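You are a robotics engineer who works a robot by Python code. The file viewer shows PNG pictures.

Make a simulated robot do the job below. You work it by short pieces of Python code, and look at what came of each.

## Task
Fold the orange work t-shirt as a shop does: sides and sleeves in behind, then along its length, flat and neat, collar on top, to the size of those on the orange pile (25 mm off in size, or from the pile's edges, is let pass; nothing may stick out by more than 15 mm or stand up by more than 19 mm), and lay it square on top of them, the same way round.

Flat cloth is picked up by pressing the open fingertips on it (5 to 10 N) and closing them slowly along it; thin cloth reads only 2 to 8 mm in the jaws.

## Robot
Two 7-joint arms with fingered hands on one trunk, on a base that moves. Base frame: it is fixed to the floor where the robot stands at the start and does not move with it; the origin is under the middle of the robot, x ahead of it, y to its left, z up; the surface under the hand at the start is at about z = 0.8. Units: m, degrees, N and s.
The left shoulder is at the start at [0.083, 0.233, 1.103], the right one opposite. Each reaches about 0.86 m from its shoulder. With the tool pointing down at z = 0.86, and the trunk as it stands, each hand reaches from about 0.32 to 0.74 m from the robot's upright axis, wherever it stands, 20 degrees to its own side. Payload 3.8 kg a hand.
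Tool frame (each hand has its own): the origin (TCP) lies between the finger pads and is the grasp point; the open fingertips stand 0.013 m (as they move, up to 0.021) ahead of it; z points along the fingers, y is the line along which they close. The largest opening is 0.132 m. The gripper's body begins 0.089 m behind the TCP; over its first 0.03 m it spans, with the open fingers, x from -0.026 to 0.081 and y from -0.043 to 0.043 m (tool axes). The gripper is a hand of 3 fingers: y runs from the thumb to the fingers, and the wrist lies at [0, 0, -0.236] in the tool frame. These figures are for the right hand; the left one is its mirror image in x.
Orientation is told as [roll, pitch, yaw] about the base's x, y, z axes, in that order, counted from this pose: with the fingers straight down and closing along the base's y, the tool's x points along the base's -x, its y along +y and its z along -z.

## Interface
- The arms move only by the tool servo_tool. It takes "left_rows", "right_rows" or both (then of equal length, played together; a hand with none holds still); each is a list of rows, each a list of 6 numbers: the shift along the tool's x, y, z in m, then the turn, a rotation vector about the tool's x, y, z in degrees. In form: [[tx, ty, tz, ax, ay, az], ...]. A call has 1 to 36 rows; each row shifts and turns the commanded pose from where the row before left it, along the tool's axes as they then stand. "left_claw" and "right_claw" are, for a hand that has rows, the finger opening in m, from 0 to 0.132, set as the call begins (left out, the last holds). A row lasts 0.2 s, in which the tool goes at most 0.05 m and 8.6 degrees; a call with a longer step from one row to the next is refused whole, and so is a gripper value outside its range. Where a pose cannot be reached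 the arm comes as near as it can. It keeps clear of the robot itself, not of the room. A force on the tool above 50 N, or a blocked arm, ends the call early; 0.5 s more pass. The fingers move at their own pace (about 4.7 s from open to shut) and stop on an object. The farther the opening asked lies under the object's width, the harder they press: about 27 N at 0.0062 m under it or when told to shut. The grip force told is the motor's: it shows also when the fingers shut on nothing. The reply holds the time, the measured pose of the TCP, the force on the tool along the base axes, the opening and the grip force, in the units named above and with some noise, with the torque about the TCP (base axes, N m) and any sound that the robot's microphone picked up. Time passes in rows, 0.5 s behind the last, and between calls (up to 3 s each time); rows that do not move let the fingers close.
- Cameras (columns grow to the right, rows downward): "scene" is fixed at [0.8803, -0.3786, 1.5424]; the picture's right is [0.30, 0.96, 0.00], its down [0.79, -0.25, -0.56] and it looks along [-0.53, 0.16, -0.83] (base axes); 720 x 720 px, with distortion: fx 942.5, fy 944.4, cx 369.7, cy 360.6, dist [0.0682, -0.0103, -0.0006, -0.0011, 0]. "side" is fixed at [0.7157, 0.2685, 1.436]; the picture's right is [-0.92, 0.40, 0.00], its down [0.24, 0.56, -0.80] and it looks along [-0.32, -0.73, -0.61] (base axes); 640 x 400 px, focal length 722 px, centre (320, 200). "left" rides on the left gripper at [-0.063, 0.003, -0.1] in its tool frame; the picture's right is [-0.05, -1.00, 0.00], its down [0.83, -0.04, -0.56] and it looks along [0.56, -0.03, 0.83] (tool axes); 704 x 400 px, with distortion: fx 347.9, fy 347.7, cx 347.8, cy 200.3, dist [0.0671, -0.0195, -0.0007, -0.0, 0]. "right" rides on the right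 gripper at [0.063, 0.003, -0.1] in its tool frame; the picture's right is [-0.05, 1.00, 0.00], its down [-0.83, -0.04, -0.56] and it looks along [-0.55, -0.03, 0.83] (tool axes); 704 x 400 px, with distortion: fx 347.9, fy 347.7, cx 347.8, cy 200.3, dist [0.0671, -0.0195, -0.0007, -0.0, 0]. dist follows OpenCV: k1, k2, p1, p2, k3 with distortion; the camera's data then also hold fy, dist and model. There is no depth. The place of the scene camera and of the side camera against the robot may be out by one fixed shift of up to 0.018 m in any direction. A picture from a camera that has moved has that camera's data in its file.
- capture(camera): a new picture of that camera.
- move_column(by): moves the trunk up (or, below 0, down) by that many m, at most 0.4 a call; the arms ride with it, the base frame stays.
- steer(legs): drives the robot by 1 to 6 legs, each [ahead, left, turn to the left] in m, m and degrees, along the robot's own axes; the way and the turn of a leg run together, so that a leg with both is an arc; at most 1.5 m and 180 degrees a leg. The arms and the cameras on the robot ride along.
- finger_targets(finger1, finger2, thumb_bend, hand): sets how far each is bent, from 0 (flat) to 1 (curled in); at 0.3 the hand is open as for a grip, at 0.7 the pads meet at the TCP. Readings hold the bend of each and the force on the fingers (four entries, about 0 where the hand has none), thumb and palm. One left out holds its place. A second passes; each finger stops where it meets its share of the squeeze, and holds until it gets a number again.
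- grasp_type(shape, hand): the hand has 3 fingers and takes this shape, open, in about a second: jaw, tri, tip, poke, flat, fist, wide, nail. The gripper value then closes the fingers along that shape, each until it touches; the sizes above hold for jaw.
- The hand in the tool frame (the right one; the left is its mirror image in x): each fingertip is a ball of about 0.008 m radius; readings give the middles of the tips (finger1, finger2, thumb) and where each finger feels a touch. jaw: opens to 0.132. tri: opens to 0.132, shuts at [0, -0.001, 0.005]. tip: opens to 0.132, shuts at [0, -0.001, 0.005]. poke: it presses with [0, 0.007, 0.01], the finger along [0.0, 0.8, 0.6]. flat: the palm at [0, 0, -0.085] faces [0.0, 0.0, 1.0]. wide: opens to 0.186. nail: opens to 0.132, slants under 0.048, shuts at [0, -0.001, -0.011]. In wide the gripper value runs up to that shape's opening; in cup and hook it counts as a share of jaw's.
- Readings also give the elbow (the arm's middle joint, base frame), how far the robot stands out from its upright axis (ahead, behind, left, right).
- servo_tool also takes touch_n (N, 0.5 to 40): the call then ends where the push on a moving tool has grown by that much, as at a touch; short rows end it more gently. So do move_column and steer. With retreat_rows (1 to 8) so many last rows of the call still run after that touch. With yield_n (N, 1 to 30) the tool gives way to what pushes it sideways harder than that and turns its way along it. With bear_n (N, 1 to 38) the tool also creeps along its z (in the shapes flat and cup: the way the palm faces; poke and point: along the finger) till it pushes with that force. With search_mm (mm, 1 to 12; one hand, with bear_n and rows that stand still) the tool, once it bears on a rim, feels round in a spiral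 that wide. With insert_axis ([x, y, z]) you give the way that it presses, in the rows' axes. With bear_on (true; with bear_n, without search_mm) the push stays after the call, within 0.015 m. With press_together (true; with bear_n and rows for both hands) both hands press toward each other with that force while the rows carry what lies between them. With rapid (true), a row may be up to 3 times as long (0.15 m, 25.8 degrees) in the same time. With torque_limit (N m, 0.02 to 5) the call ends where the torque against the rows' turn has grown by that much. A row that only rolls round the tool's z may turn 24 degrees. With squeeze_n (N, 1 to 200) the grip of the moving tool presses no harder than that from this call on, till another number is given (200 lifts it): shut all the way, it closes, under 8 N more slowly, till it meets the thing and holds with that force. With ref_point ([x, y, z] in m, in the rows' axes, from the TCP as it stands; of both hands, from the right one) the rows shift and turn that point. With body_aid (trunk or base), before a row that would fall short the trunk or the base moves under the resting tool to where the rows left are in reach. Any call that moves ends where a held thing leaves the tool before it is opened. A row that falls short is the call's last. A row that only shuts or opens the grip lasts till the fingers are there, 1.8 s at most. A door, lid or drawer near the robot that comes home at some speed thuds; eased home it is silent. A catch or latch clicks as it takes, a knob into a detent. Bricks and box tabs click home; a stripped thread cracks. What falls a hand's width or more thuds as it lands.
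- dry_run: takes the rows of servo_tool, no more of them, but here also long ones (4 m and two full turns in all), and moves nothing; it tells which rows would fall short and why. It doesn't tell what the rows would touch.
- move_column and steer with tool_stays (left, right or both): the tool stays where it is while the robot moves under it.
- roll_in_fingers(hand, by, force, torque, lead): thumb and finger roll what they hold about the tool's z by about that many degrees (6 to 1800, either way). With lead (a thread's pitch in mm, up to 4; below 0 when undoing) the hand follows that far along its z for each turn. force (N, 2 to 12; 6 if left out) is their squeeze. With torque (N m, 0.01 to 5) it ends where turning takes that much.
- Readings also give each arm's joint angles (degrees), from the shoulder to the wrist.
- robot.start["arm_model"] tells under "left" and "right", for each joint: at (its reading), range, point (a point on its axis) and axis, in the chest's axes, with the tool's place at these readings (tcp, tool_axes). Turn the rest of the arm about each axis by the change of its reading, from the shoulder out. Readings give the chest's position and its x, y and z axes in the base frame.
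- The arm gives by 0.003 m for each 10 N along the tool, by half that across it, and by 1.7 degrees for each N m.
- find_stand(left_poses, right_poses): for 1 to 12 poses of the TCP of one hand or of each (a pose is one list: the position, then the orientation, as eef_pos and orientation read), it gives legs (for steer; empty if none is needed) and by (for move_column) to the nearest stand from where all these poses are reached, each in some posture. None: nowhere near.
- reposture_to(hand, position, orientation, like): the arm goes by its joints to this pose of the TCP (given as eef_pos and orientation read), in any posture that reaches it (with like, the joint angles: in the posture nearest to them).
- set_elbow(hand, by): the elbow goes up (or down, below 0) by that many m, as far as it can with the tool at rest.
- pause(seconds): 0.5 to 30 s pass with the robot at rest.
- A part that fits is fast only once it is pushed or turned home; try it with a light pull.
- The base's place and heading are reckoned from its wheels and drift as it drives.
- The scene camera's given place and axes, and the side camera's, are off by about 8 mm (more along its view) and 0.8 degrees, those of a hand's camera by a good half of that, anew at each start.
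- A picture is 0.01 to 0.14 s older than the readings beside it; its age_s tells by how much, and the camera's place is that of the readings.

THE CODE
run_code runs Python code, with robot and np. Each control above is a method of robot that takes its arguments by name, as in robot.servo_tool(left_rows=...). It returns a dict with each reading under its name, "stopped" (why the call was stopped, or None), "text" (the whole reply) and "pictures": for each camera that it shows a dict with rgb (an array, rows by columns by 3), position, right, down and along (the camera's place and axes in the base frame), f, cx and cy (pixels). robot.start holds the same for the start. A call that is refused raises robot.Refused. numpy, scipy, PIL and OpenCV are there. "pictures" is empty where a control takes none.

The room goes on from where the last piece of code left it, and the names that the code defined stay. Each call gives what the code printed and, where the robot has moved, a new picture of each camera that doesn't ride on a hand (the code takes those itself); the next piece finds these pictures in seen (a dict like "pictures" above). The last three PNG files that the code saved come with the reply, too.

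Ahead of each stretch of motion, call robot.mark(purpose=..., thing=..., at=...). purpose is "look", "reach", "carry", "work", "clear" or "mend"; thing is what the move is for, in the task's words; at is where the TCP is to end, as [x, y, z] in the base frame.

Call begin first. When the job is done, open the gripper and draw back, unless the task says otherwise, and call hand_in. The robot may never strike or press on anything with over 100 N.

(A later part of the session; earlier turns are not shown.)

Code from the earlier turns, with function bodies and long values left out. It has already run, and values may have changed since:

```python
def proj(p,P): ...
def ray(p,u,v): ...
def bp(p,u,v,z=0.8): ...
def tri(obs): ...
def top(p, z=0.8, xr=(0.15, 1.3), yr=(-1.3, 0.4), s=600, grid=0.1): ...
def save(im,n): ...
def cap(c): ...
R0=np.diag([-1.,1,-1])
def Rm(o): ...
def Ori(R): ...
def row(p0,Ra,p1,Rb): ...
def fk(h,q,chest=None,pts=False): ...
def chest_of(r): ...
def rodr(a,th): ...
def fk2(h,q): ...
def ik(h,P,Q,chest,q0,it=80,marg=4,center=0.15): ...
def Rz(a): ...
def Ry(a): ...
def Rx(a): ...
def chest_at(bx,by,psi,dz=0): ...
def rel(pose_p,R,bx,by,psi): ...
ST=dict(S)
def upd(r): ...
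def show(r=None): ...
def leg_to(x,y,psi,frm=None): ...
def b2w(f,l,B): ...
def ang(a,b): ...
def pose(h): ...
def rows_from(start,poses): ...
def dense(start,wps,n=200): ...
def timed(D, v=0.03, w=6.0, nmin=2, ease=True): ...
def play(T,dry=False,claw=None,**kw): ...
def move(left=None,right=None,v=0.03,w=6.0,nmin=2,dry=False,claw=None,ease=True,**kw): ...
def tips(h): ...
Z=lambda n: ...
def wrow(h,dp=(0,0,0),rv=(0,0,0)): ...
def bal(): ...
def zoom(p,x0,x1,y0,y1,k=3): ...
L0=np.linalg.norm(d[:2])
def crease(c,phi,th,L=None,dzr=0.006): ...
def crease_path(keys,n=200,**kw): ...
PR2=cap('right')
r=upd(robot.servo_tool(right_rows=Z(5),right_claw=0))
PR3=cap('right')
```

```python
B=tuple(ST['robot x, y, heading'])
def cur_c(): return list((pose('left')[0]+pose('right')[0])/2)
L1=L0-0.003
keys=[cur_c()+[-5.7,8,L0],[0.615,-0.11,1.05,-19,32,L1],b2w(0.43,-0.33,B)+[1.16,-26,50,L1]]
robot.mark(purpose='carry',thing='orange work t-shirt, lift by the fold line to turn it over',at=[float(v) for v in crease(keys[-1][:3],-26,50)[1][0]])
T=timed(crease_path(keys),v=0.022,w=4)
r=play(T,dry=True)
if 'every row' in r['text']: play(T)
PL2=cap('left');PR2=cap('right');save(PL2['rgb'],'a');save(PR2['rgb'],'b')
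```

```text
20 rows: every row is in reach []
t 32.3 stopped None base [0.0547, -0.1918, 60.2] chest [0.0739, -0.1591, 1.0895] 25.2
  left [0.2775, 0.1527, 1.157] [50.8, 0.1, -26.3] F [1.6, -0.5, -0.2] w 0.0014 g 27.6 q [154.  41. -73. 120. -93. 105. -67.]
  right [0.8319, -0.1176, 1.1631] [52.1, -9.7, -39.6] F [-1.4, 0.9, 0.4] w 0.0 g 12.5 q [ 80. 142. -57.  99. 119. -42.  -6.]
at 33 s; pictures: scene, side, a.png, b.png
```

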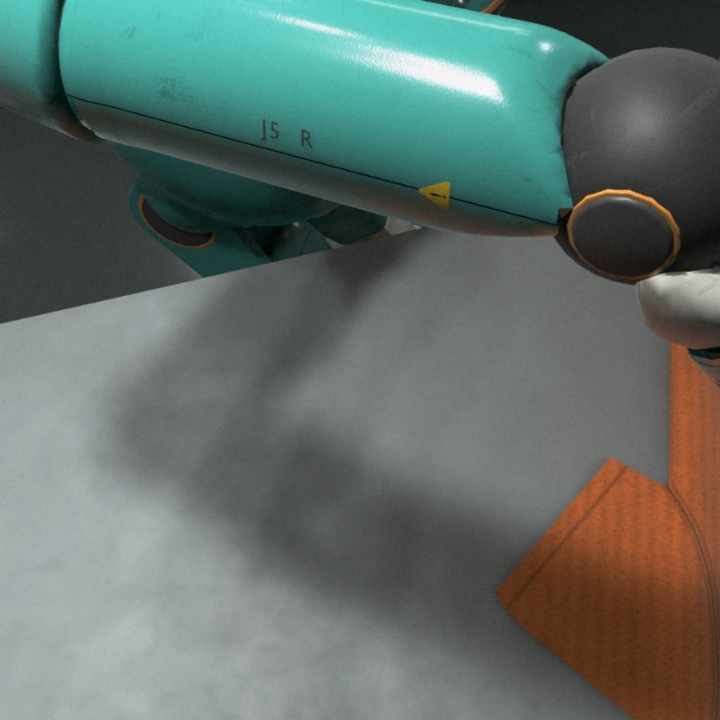

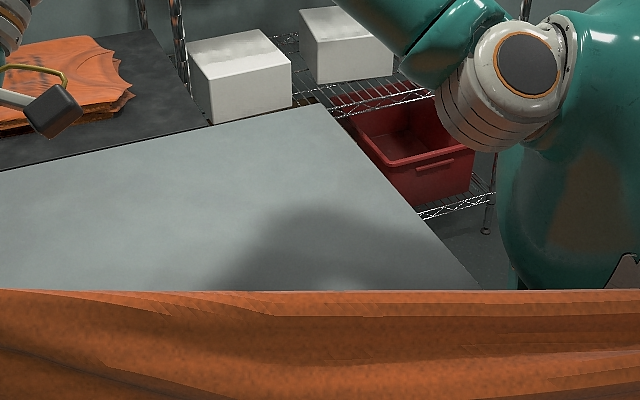

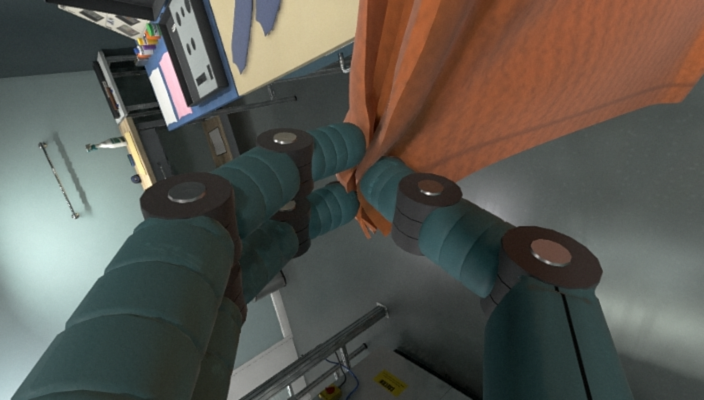

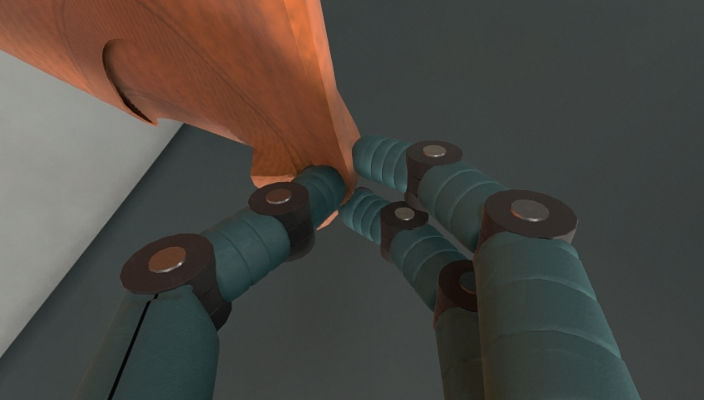

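```python
keys=[cur_c()+[-26,50,L1],b2w(0.48,-0.22,B)+[1.23,-29,60,L1],b2w(0.54,-0.10,B)+[1.28,-30,66,L1]]
robot.mark(purpose='carry',thing='orange work t-shirt, lift clear of the table',at=[float(v) for v in crease(keys[-1][:3],-30,66)[1][0]+[0,0,0.09]])
T=timed(crease_path(keys,dzr=0.003),v=0.024,w=4)
r=play(T,dry=True)
if 'every row' in r['text']:
    r=play(T)
    if r['stopped'] is None:
        r=upd(robot.move_column(by=0.09));show(r);print(ST['trunk travel left (down, up)'])
PL2=cap('left');PR2=cap('right');save(PL2['rgb'],'a');save(PR2['rgb'],'b')
```

```text
15 rows: every row is in reach []
t 36.6 stopped None base [0.0547, -0.1918, 60.2] chest [0.0739, -0.159, 1.0892] 25.2
  left [0.1442, 0.3811, 1.2773] [66.3, 0.0, -30.1] F [1.5, -0.5, -0.3] w 0.0014 g 26.8 q [ 145.   86.  -70.  120. -108.   85. -112.]
  right [0.6753, 0.072, 1.2825] [68.0, -5.5, -45.0] F [-1.7, 1.4, 0.6] w 0.0 g 12.2 q [ 95.  95. -15. 114.  62. -95.  45.]
t 38.5 stopped None base [0.0547, -0.1918, 60.2] chest [0.0487, -0.203, 1.1812] 8.0
  left [0.1456, 0.3846, 1.363] [66.4, -0.2, -30.1] F [1.0, -0.6, -0.4] w 0.0014 g 27.5 q [ 107.   74.  -51.  112. -117.   85. -118.]
  right [0.6777, 0.0749, 1.3684] [67.8, -5.9, -44.8] F [-2.3, 1.1, 1.3] w 0.0 g 12.2 q [ 77.  76. -14. 107.  49. -97.  38.]
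[-0.48, 0.002]
at 40 s; pictures: scene, side, a.png, b.png
```

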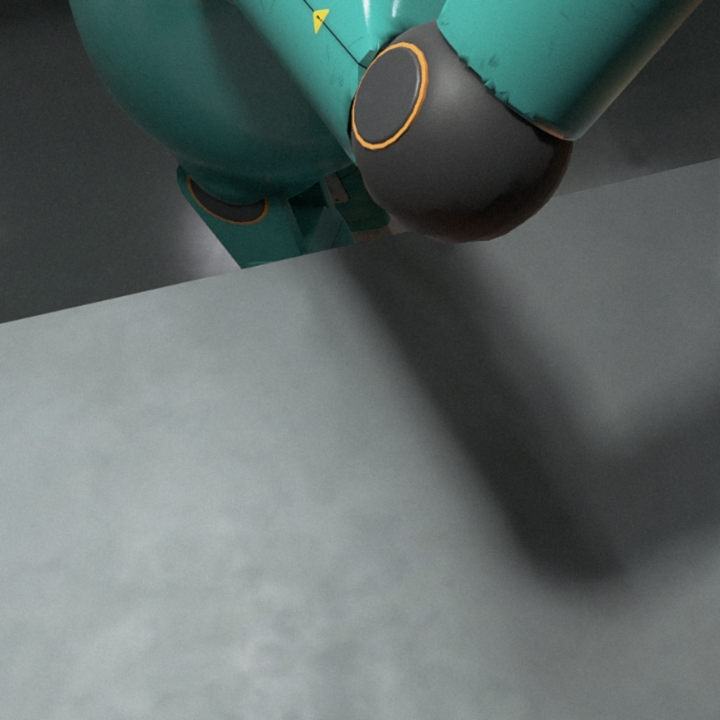

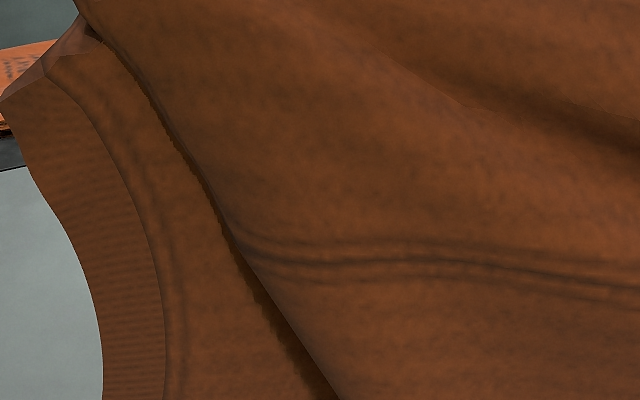

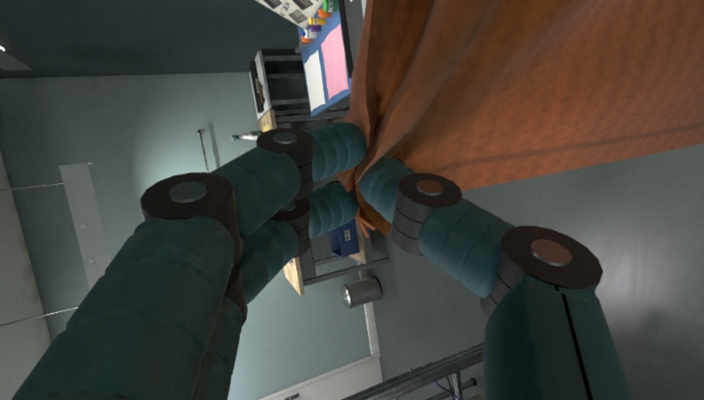

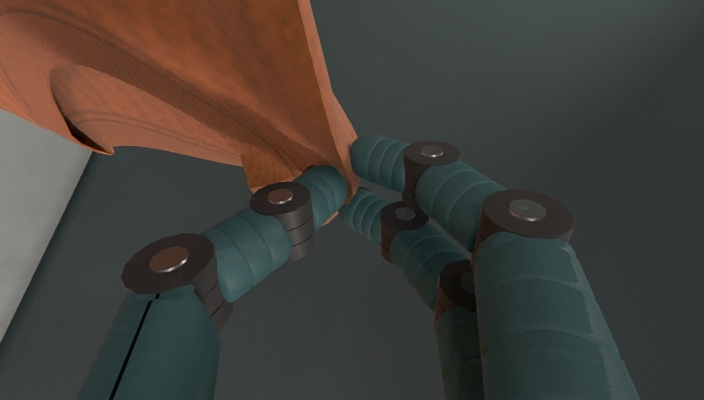

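```python
robot.mark(purpose='carry',thing='orange work t-shirt, bring it over the table to lay it face down',at=[0.59,-0.72,1.37])
r=upd(robot.steer(legs=[leg_to(0.04,-0.315,0)]));show(r)
PL2=cap('left');PR2=cap('right');save(PL2['rgb'],'a');save(PR2['rgb'],'b')
```

```text
t 43.6 stopped None base [0.0419, -0.3193, 0.6] chest [0.0267, -0.3179, 1.1815] 7.8
  left [0.5803, -0.1035, 1.3679] [66.6, -0.1, -89.6] F [0.6, -1.6, -0.1] w 0.0014 g 27.0 q [ 108.   74.  -51.  112. -117.   86. -118.]
  right [0.5841, -0.7185, 1.3726] [68.2, -5.7, -104.7] F [0.3, 2.1, 0.8] w 0.0 g 12.0 q [ 78.  76. -14. 107.  49. -98.  38.]
at 45 s; pictures: scene, side, a.png, b.png
```

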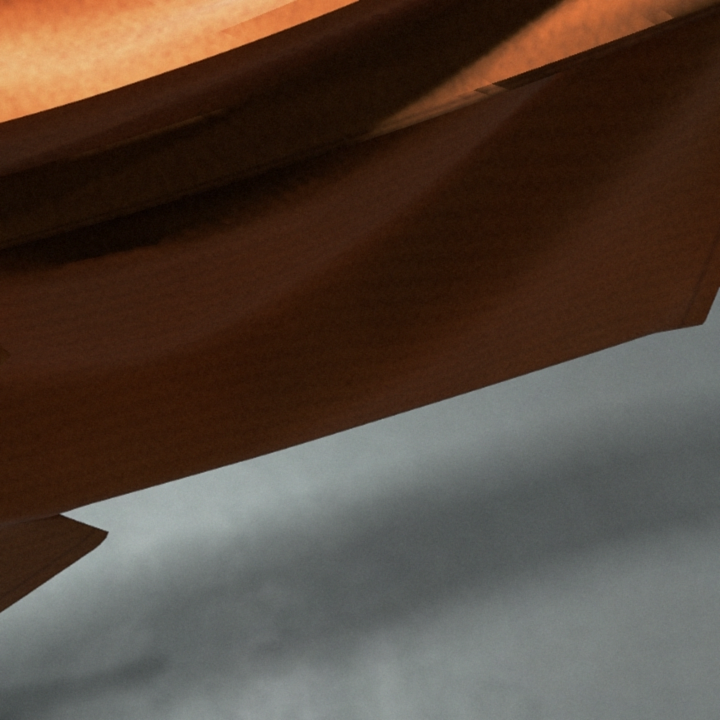

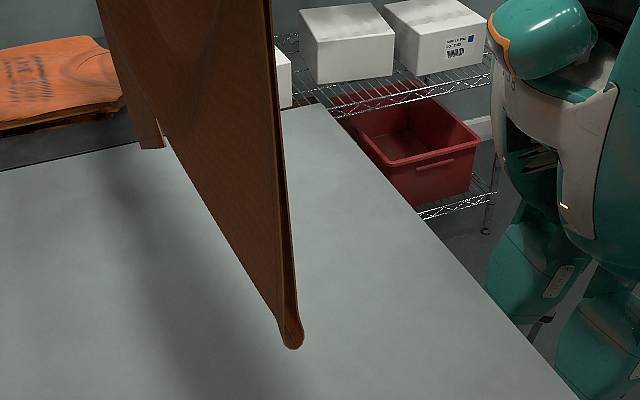

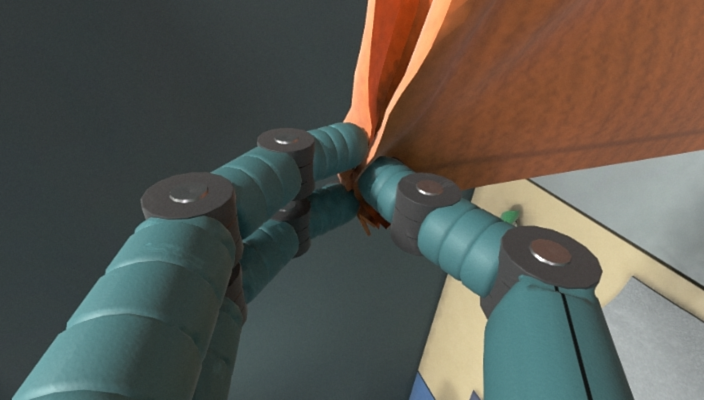

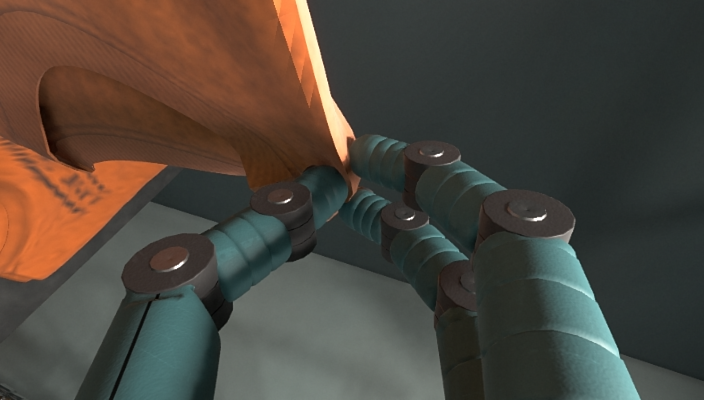

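```python
sc,sd=seen['scene'],seen['side']
print('hem bottom',tri([(sc,703,322),(sd,295,348)]))
print('cuff corner',tri([(sc,108,535),(sd,160,148)]), 'armpit',tri([(sc,60,514),(sd,164,136)]))
PP1=PR2
save(top(PR2,z=0.845,xr=(0.45,1.1),yr=(-1.3,-0.6),s=1300,grid=0.05),'a')
save(zoom(PR2,0,240,120,400,3),'b')
```

```text
hem bottom (array([ 0.592, -0.059,  1.035]), [np.float64(0.0002150024718508098), np.float64(0.00021500247185063368)])
cuff corner (array([ 0.598, -0.466,  0.968]), [np.float64(0.004171765146606879), np.float64(0.004171765146606942)]) armpit (array([ 0.582, -0.491,  0.971]), [np.float64(0.010081027762928413), np.float64(0.01008102776292847)])
at 45 s; pictures: a.png, b.png
```

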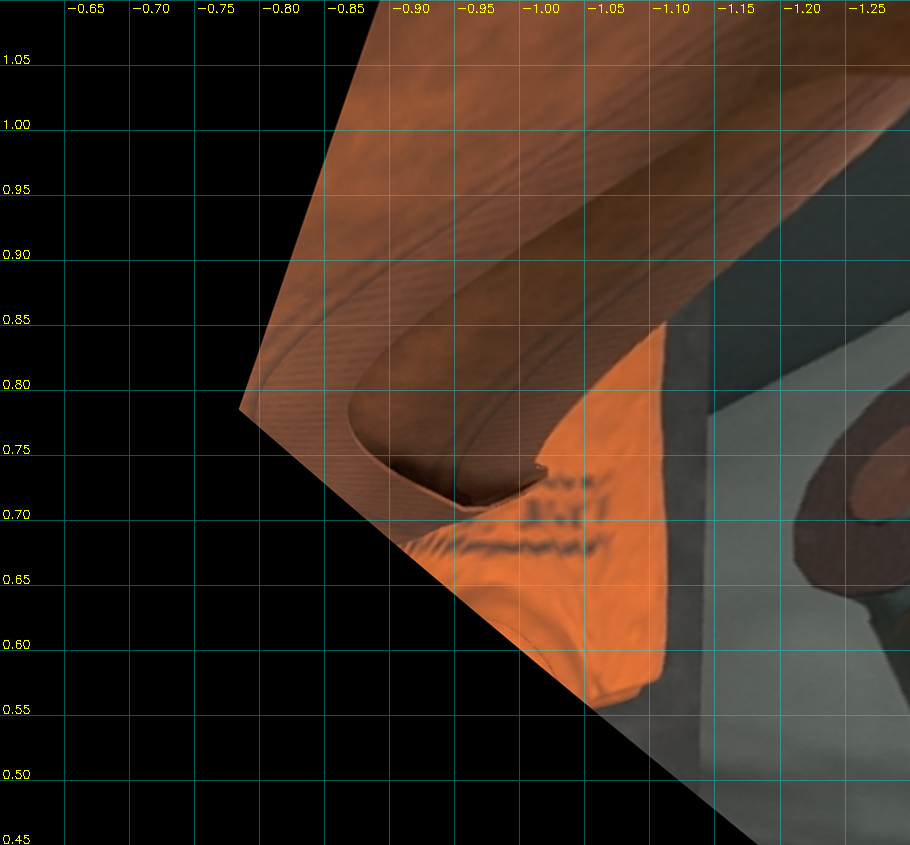

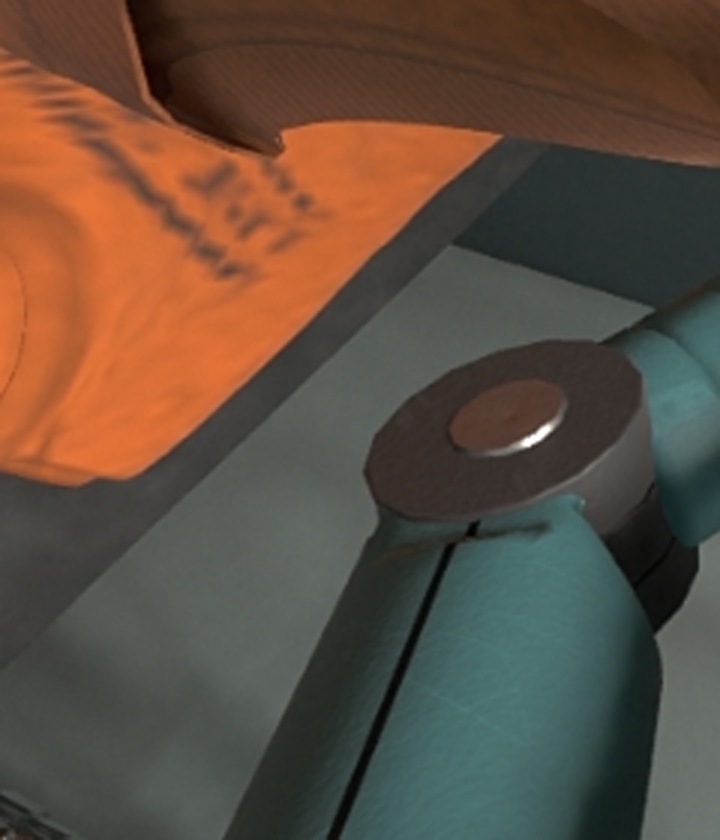

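```python
yc=-0.315
k1=[cur_c()+[-89.6,66,L1],[0.72,-0.345,1.355,-90,68,L1],[0.825,yc,1.315,-90,70,L1]]
k2=[k1[-1],[0.70,yc,1.185,-90,58,L1],[0.575,yc,1.06,-90,45,L1],[0.45,yc,0.935,-90,33,L1],[0.385,yc,0.872,-90,27,L1]]
T1=timed(crease_path(k1,dzr=0.003),v=0.03,w=4)
T2={h:[crease(k[:3],k[3],k[4],k[5])[i] for k in k2[1:]+[[0.335,yc,0.825,-90,22,L1]]] for i,h in enumerate(('left','right'))}
r=play({h:T1[h]+T2[h] for h in T1},dry=True)
if 'every row' in r['text']:
    robot.mark(purpose='carry',thing='orange work t-shirt, lay it face down with the first side folded in',at=[0.825,yc-0.31,1.315])
    play(T1)
    PL2=cap('left');PR2=cap('right');save(PL2['rgb'],'a');save(PR2['rgb'],'b')
```

```text
17 rows: right hand would fall short: row 17 (row 17: joint 4, 6 at its end (1 is at the shoulder); short by 0.069 m and 5.0 degrees; the last pose is in reach with the trunk moved by -0.4 m; with body_aid the robot looks for a place from which the rows are in reach) []
at 46 s; pictures: scene, side
```

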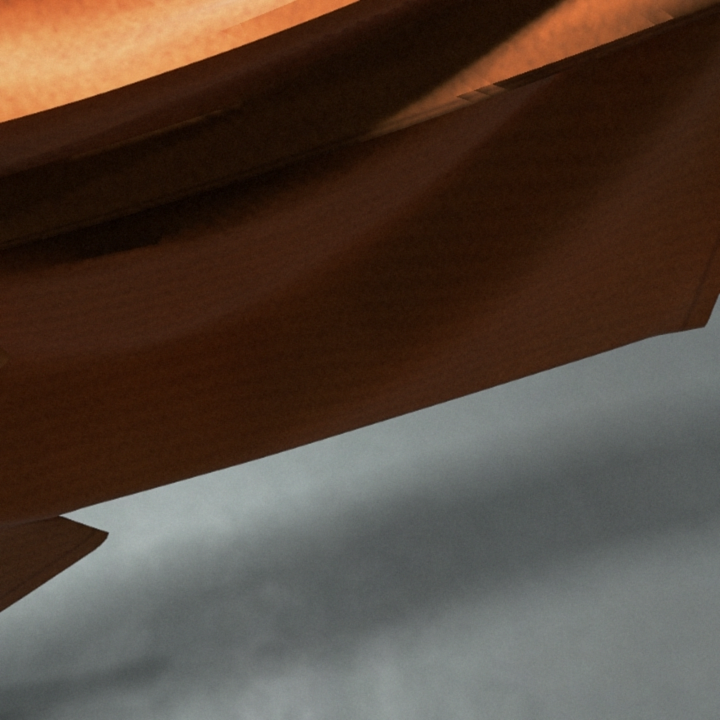

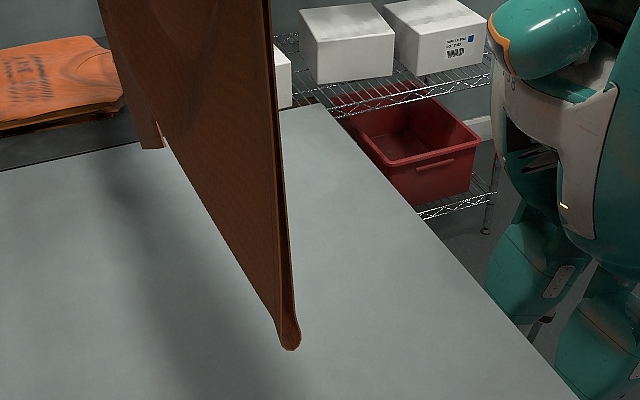

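```python
for yc,xe,the in [(-0.315,0.335,10),(-0.315,0.335,0),(-0.33,0.35,10),(-0.34,0.35,15),(-0.315,0.36,10),(-0.315,0.38,15),(-0.35,0.335,10)]:
    k1=[cur_c()+[-89.6,66,L1],[0.72,-0.345,1.355,-90,68,L1],[0.825,yc,1.315,-90,70,L1]]
    k2=[[0.825+(xe-0.825)*s,yc,1.315-0.49*s,-90,70+(the-70)*s,L1] for s in np.linspace(0.1,1,10)]
    T1=timed(crease_path(k1,dzr=0.003),v=0.03,w=4)
    T2={h:[crease(k[:3],k[3],k[4],k[5])[i] for k in k2] for i,h in enumerate(('left','right'))}
    print(yc,xe,the,end=' ');r=play({h:T1[h]+T2[h] for h in T1},dry=True)
    q=ST['right_joint angles']
    for p,R in T2['right']: q,e,a,pp=ik('right',p,R,chest_of(ST),q,marg=1)
    print('    ',q.round(),e)
```

```text
-0.315 0.335 10 22 rows: every row is in reach []
     [ 66.  76. -89. 141.  49. -86.  90.] 2.2887833992611187e-16
-0.315 0.335 0 22 rows: every row is in reach []
     [ 72.  75. -91. 135.  64. -83.  82.] 2.9893669801409083e-16
-0.33 0.35 10 22 rows: every row is in reach []
     [ 64.  79. -86. 139.  50. -84.  85.] 3.4219371797089426e-16
-0.34 0.35 15 21 rows: every row is in reach []
     [ 57.  81. -81. 141.  42. -84.  86.] 1.5700924586837752e-16
-0.315 0.36 10 22 rows: every row is in reach []
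     [ 68.  75. -88. 137.  52. -84.  87.] 2.0014830212433605e-16
-0.315 0.38 15 22 rows: every row is in reach []
     [ 66.  75. -86. 136.  46. -84.  88.] 7.850462293418876e-17
-0.35 0.335 10 22 rows: every row is in reach []
     [ 57.  83. -81. 141.  48. -83.  83.] 1.2412670766236366e-16
at 46 s; pictures: scene, side
```

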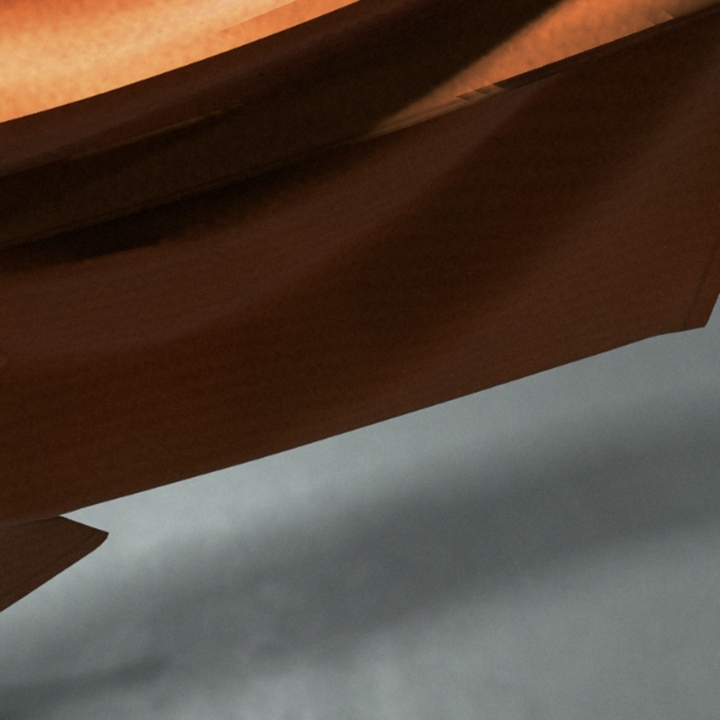

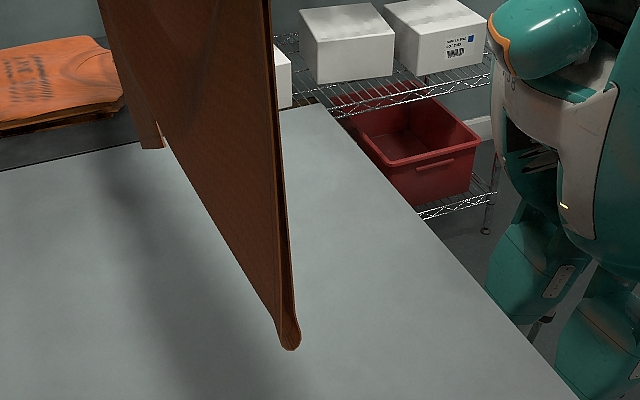

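```python
yc=-0.315;xe=0.355;the=12
def lay(s): return [0.835+(xe-0.835)*s,yc,1.315-0.49*s,-90,70+(the-70)*s,L1]
k1=[cur_c()+[-89.6,66,L1],[0.72,-0.345,1.355,-90,68,L1],lay(0)]
robot.mark(purpose='carry',thing='orange work t-shirt, lay it face down with the first side folded in',at=[xe,yc-0.31,0.825])
T1=timed(crease_path(k1,dzr=0.003),v=0.028,w=4)
r=play(T1,dry=True)
if 'every row' in r['text']:
    play(T1)
    a=cap('side')['rgb']
    T=timed(crease_path([lay(0),lay(0.25),lay(0.5)],dzr=0.003),v=0.022,w=4)
    play(T)
    save(a,'c')
    PL2=cap('left');PR2=cap('right');save(PL2['rgb'],'a');save(PR2['rgb'],'b')
```

```text
13 rows: every row is in reach []
t 48.8 stopped None base [0.0419, -0.3193, 0.6] chest [0.0268, -0.3179, 1.1815] 7.8
  left [0.8351, -0.0074, 1.3129] [70.4, 0.0, -90.4] F [0.2, -2.1, -0.4] w 0.0014 g 27.3 q [ 100.   53.  -56.   52. -120.   48. -154.]
  right [0.8346, -0.6219, 1.3165] [71.6, -5.0, -105.8] F [0.5, 2.5, 0.8] w 0.0 g 12.6 q [ 95.  41. -35.  53.  22. -66.  35.]
t 53.6 stopped None base [0.0419, -0.3193, 0.6] chest [0.0266, -0.318, 1.1818] 7.6
  left [0.5958, -0.0073, 1.068] [41.7, 0.1, -90.0] F [0.3, -1.6, -0.1] w 0.0014 g 26.9 q [  76.   83.  -59.  115. -115.   66. -123.]
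  right [0.596, -0.6242, 1.0709] [43.5, -11.6, -101.2] F [0.4, 1.4, 0.8] w 0.0 g 12.5 q [  60.   60.  -30.  116.   40. -103.   53.]
at 55 s; pictures: scene, side, c.png, a.png, b.png
```

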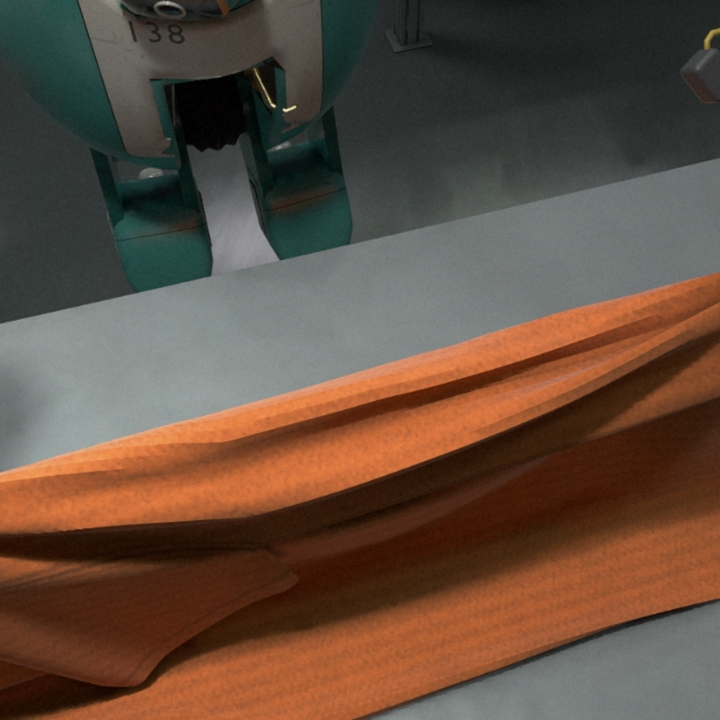

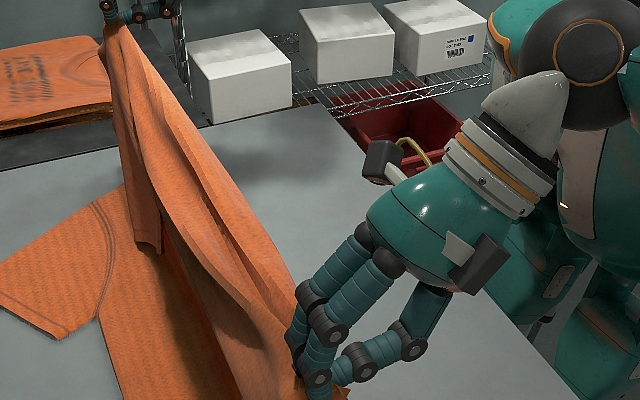

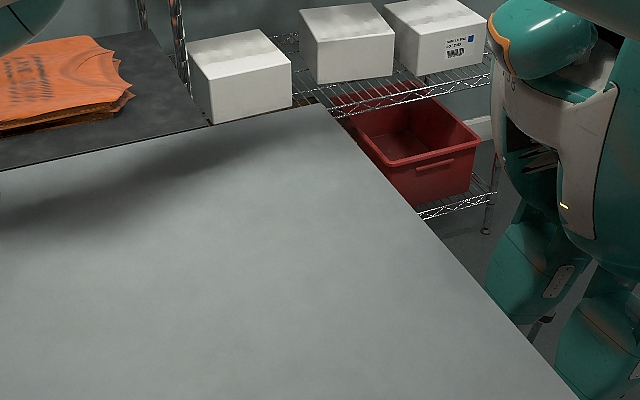

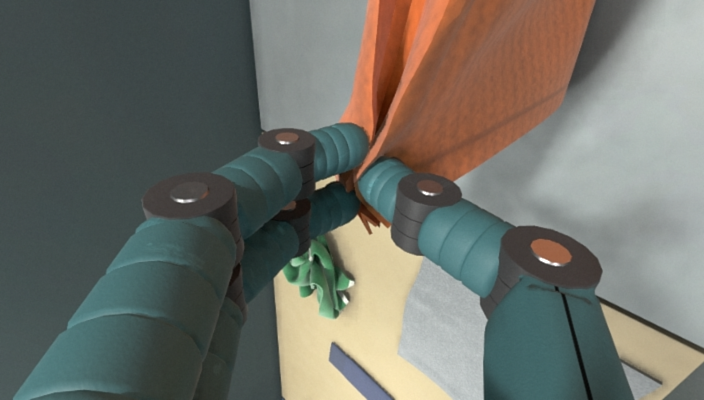

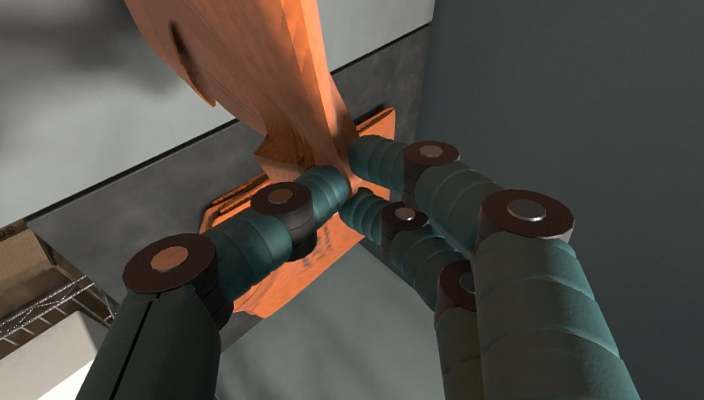

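```python
PP2=PR2
T=timed(crease_path([lay(0.5),lay(0.75),lay(0.99)],dzr=0.003),v=0.022,w=4)
r=play(T,dry=True)
if 'every row' in r['text']: play(T)
PL2=cap('left');PR2=cap('right');save(PL2['rgb'],'a');save(PR2['rgb'],'b')
save(top(cap('scene'),z=0.81,xr=(0.2,0.95),yr=(-0.8,0.2),s=1000,grid=0.05),'c')
```

```text
18 rows: every row is in reach []
t 58.6 stopped None base [0.0419, -0.3193, 0.6] chest [0.0272, -0.3179, 1.1812] 7.9
  left [0.3608, -0.0071, 0.8284] [13.2, 0.0, -90.1] F [0.7, -0.7, 1.2] w 0.0014 g 27.1 q [  52.   88.  -73.  137. -126.   62. -108.]
  right [0.3589, -0.6217, 0.8316] [13.9, -15.3, -94.2] F [0.7, 0.1, 0.7] w 0.0 g 12.2 q [  33.   67.  -47.  138.   43. -102.   72.]
at 59 s; pictures: scene, side, a.png, b.png, c.png
```

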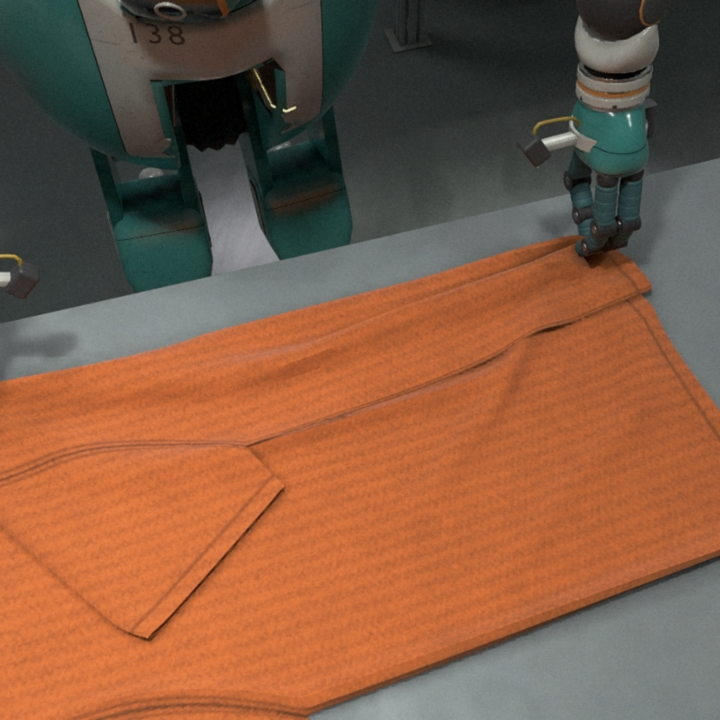

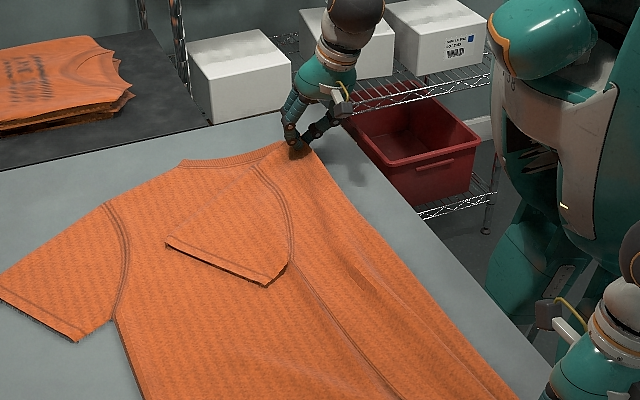

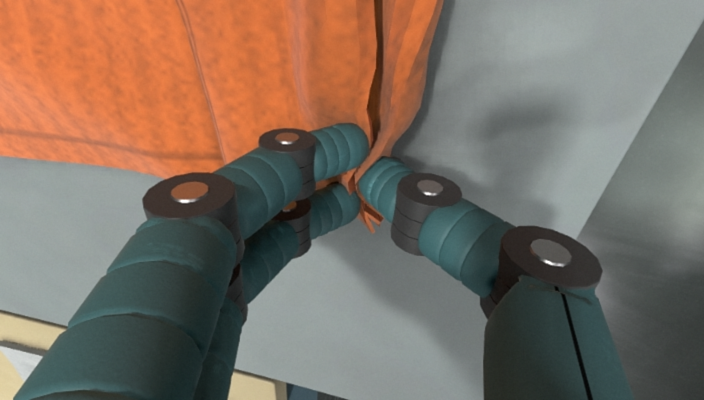

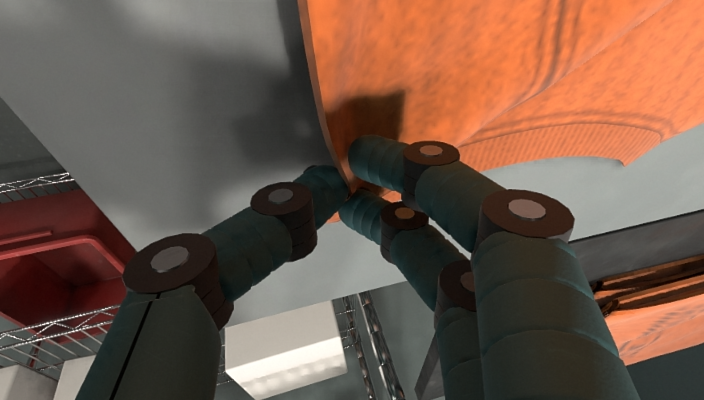

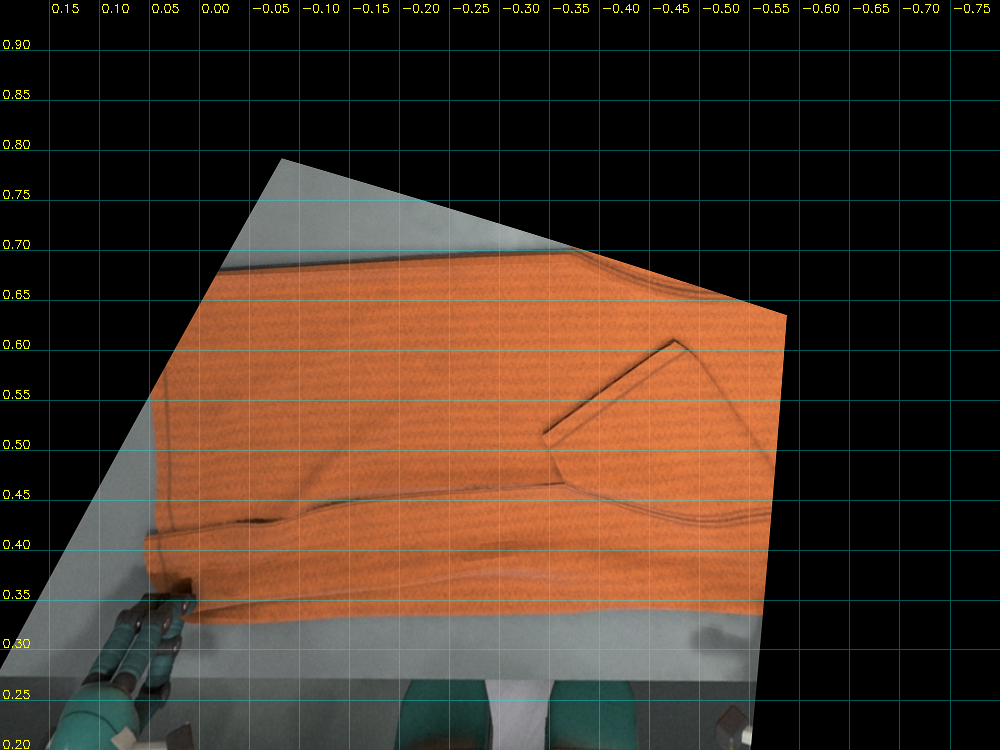

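```python
robot.mark(purpose='clear',thing='orange work t-shirt',at=[0.40,-0.60,0.93])
pl,Rl=pose('left');pr,Rr=pose('right')
T={'left':[(pl+[-0.003*k,0,0.0005*k],Rl) for k in range(1,9)],'right':[(pr+[-0.002*k,0,0.0005*k],Rr) for k in range(1,9)]}
play(T,claw={'left':0.05,'right':0.05})
PL2=cap('left');PR2=cap('right');save(np.vstack([PL2['rgb'],PR2['rgb']]),'a')
pl,Rl=pose('left');pr,Rr=pose('right')
RY=Rz(-90)@R0
wl=[(pl+[-0.002,0,0.04],Rl),([0.40,-0.02,0.95],RY)];wr=[(pr+[0.0,0,0.04],Rr),([0.42,-0.55,0.97],RY)]
r=move(wl,wr,dry=True)
if 'every row' in r['text']: move(wl,wr)
PL2=cap('left');PR2=cap('right');save(np.vstack([PL2['rgb'],PR2['rgb']]),'b')
save(top(cap('scene'),z=0.81,xr=(0.2,0.95),yr=(-0.8,0.2),s=1000,grid=0.05),'c')
```

```text
t 60.6 stopped None base [0.0419, -0.3193, 0.6] chest [0.0267, -0.3179, 1.1814] 7.8
  left [0.3368, -0.0071, 0.8328] [13.2, 0.0, -90.1] F [0.1, 0.0, 0.4] w 0.0503 g 0.0 q [  50.   90.  -73.  141. -128.   62. -106.]
  right [0.3426, -0.6221, 0.8354] [13.9, -15.3, -94.3] F [0.1, -0.1, 0.3] w 0.0503 g 0.1 q [  32.   68.  -47.  142.   43. -103.   74.]
9 rows: every row is in reach []
t 62.9 stopped None base [0.042, -0.3193, 0.6] chest [0.0272, -0.3178, 1.1812] 7.9
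  left [0.3997, -0.0193, 0.9505] [0.2, -0.2, -90.1] F [0.2, -0.1, 0.1] w 0.0503 g 0.1 q [  52.   78.  -38.  124.  -92.   95. -124.]
  right [0.4206, -0.5492, 0.9704] [0.2, -0.5, -90.2] F [0.1, -0.5, 0.1] w 0.05 g 0.1 q [  64.   68.  -45.  122.   88. -100.   67.]
at 63 s; pictures: scene, side, a.png, b.png, c.png
```

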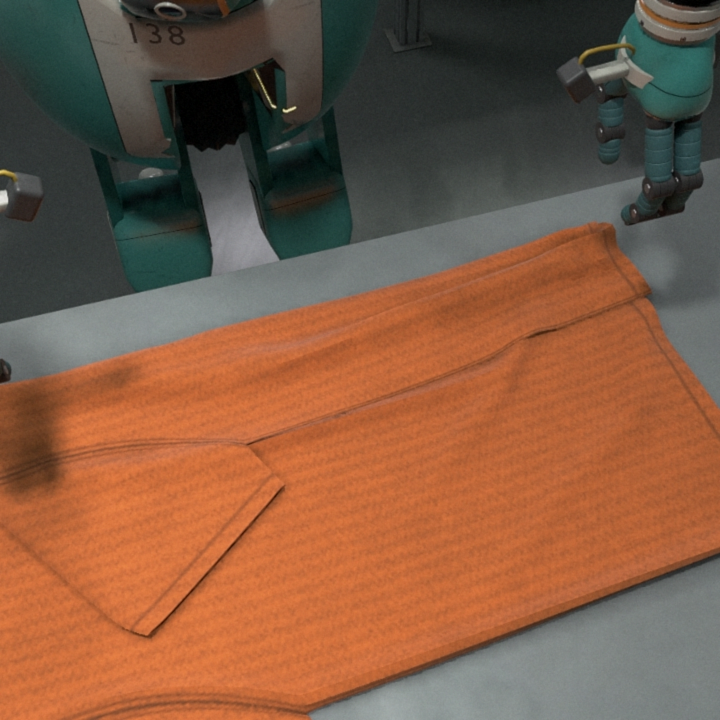

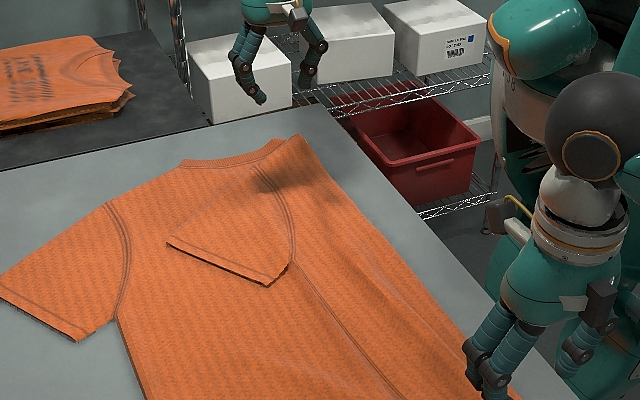

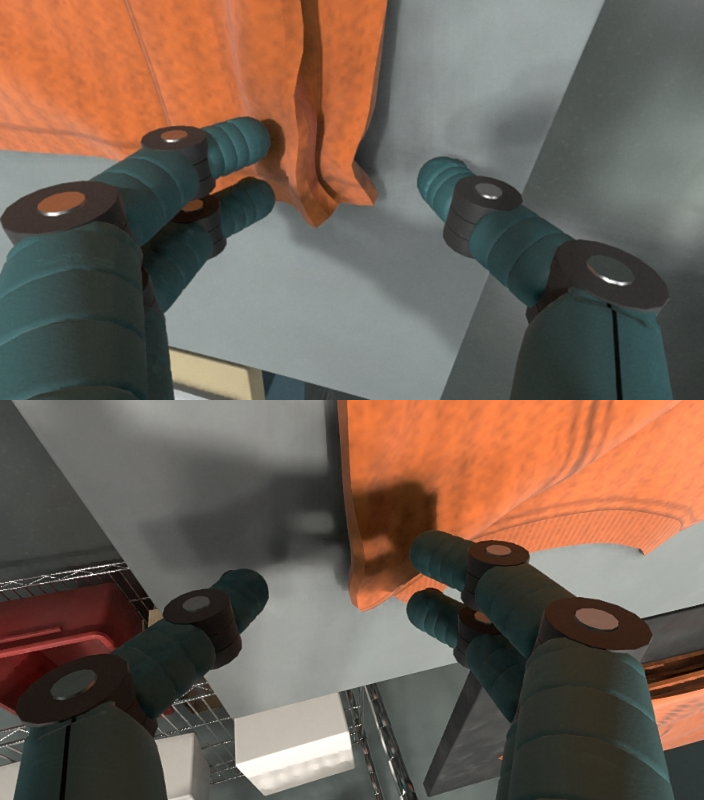

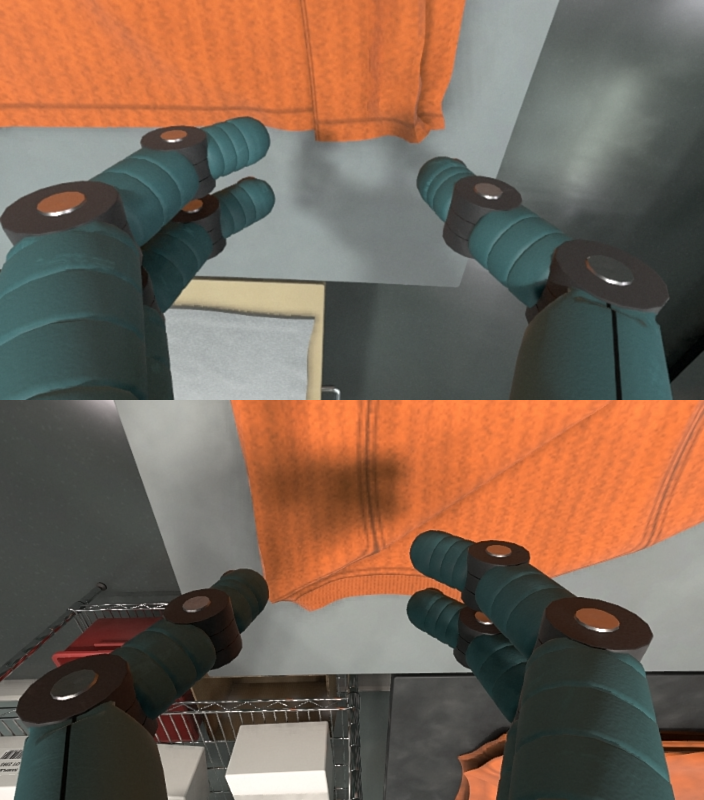

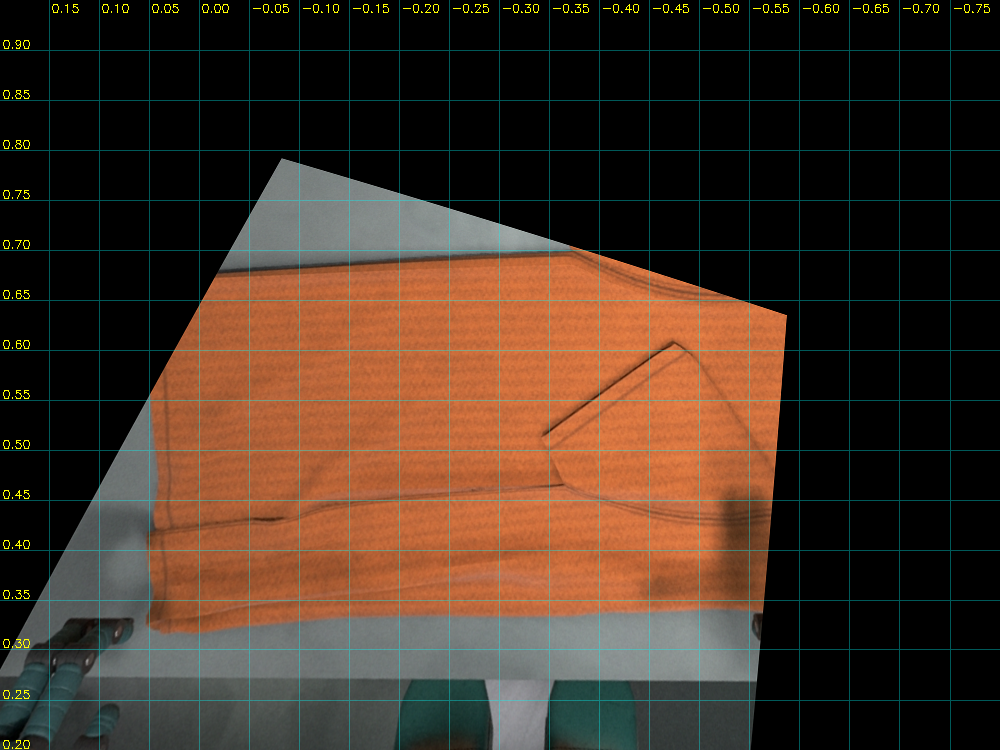

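```python
PLa,PRa=PL2,PR2
save(top(PR2,z=0.812,xr=(0.25,0.75),yr=(-0.78,-0.42),s=1800,grid=0.02),'a')
save(top(PL2,z=0.812,xr=(0.25,0.72),yr=(-0.12,0.1),s=1800,grid=0.02),'b')
save(top(PP2,z=0.845,xr=(0.45,1.05),yr=(-1.2,-0.7),s=1500,grid=0.05),'c')
```

```text
at 63 s; pictures: a.png, b.png, c.png
```

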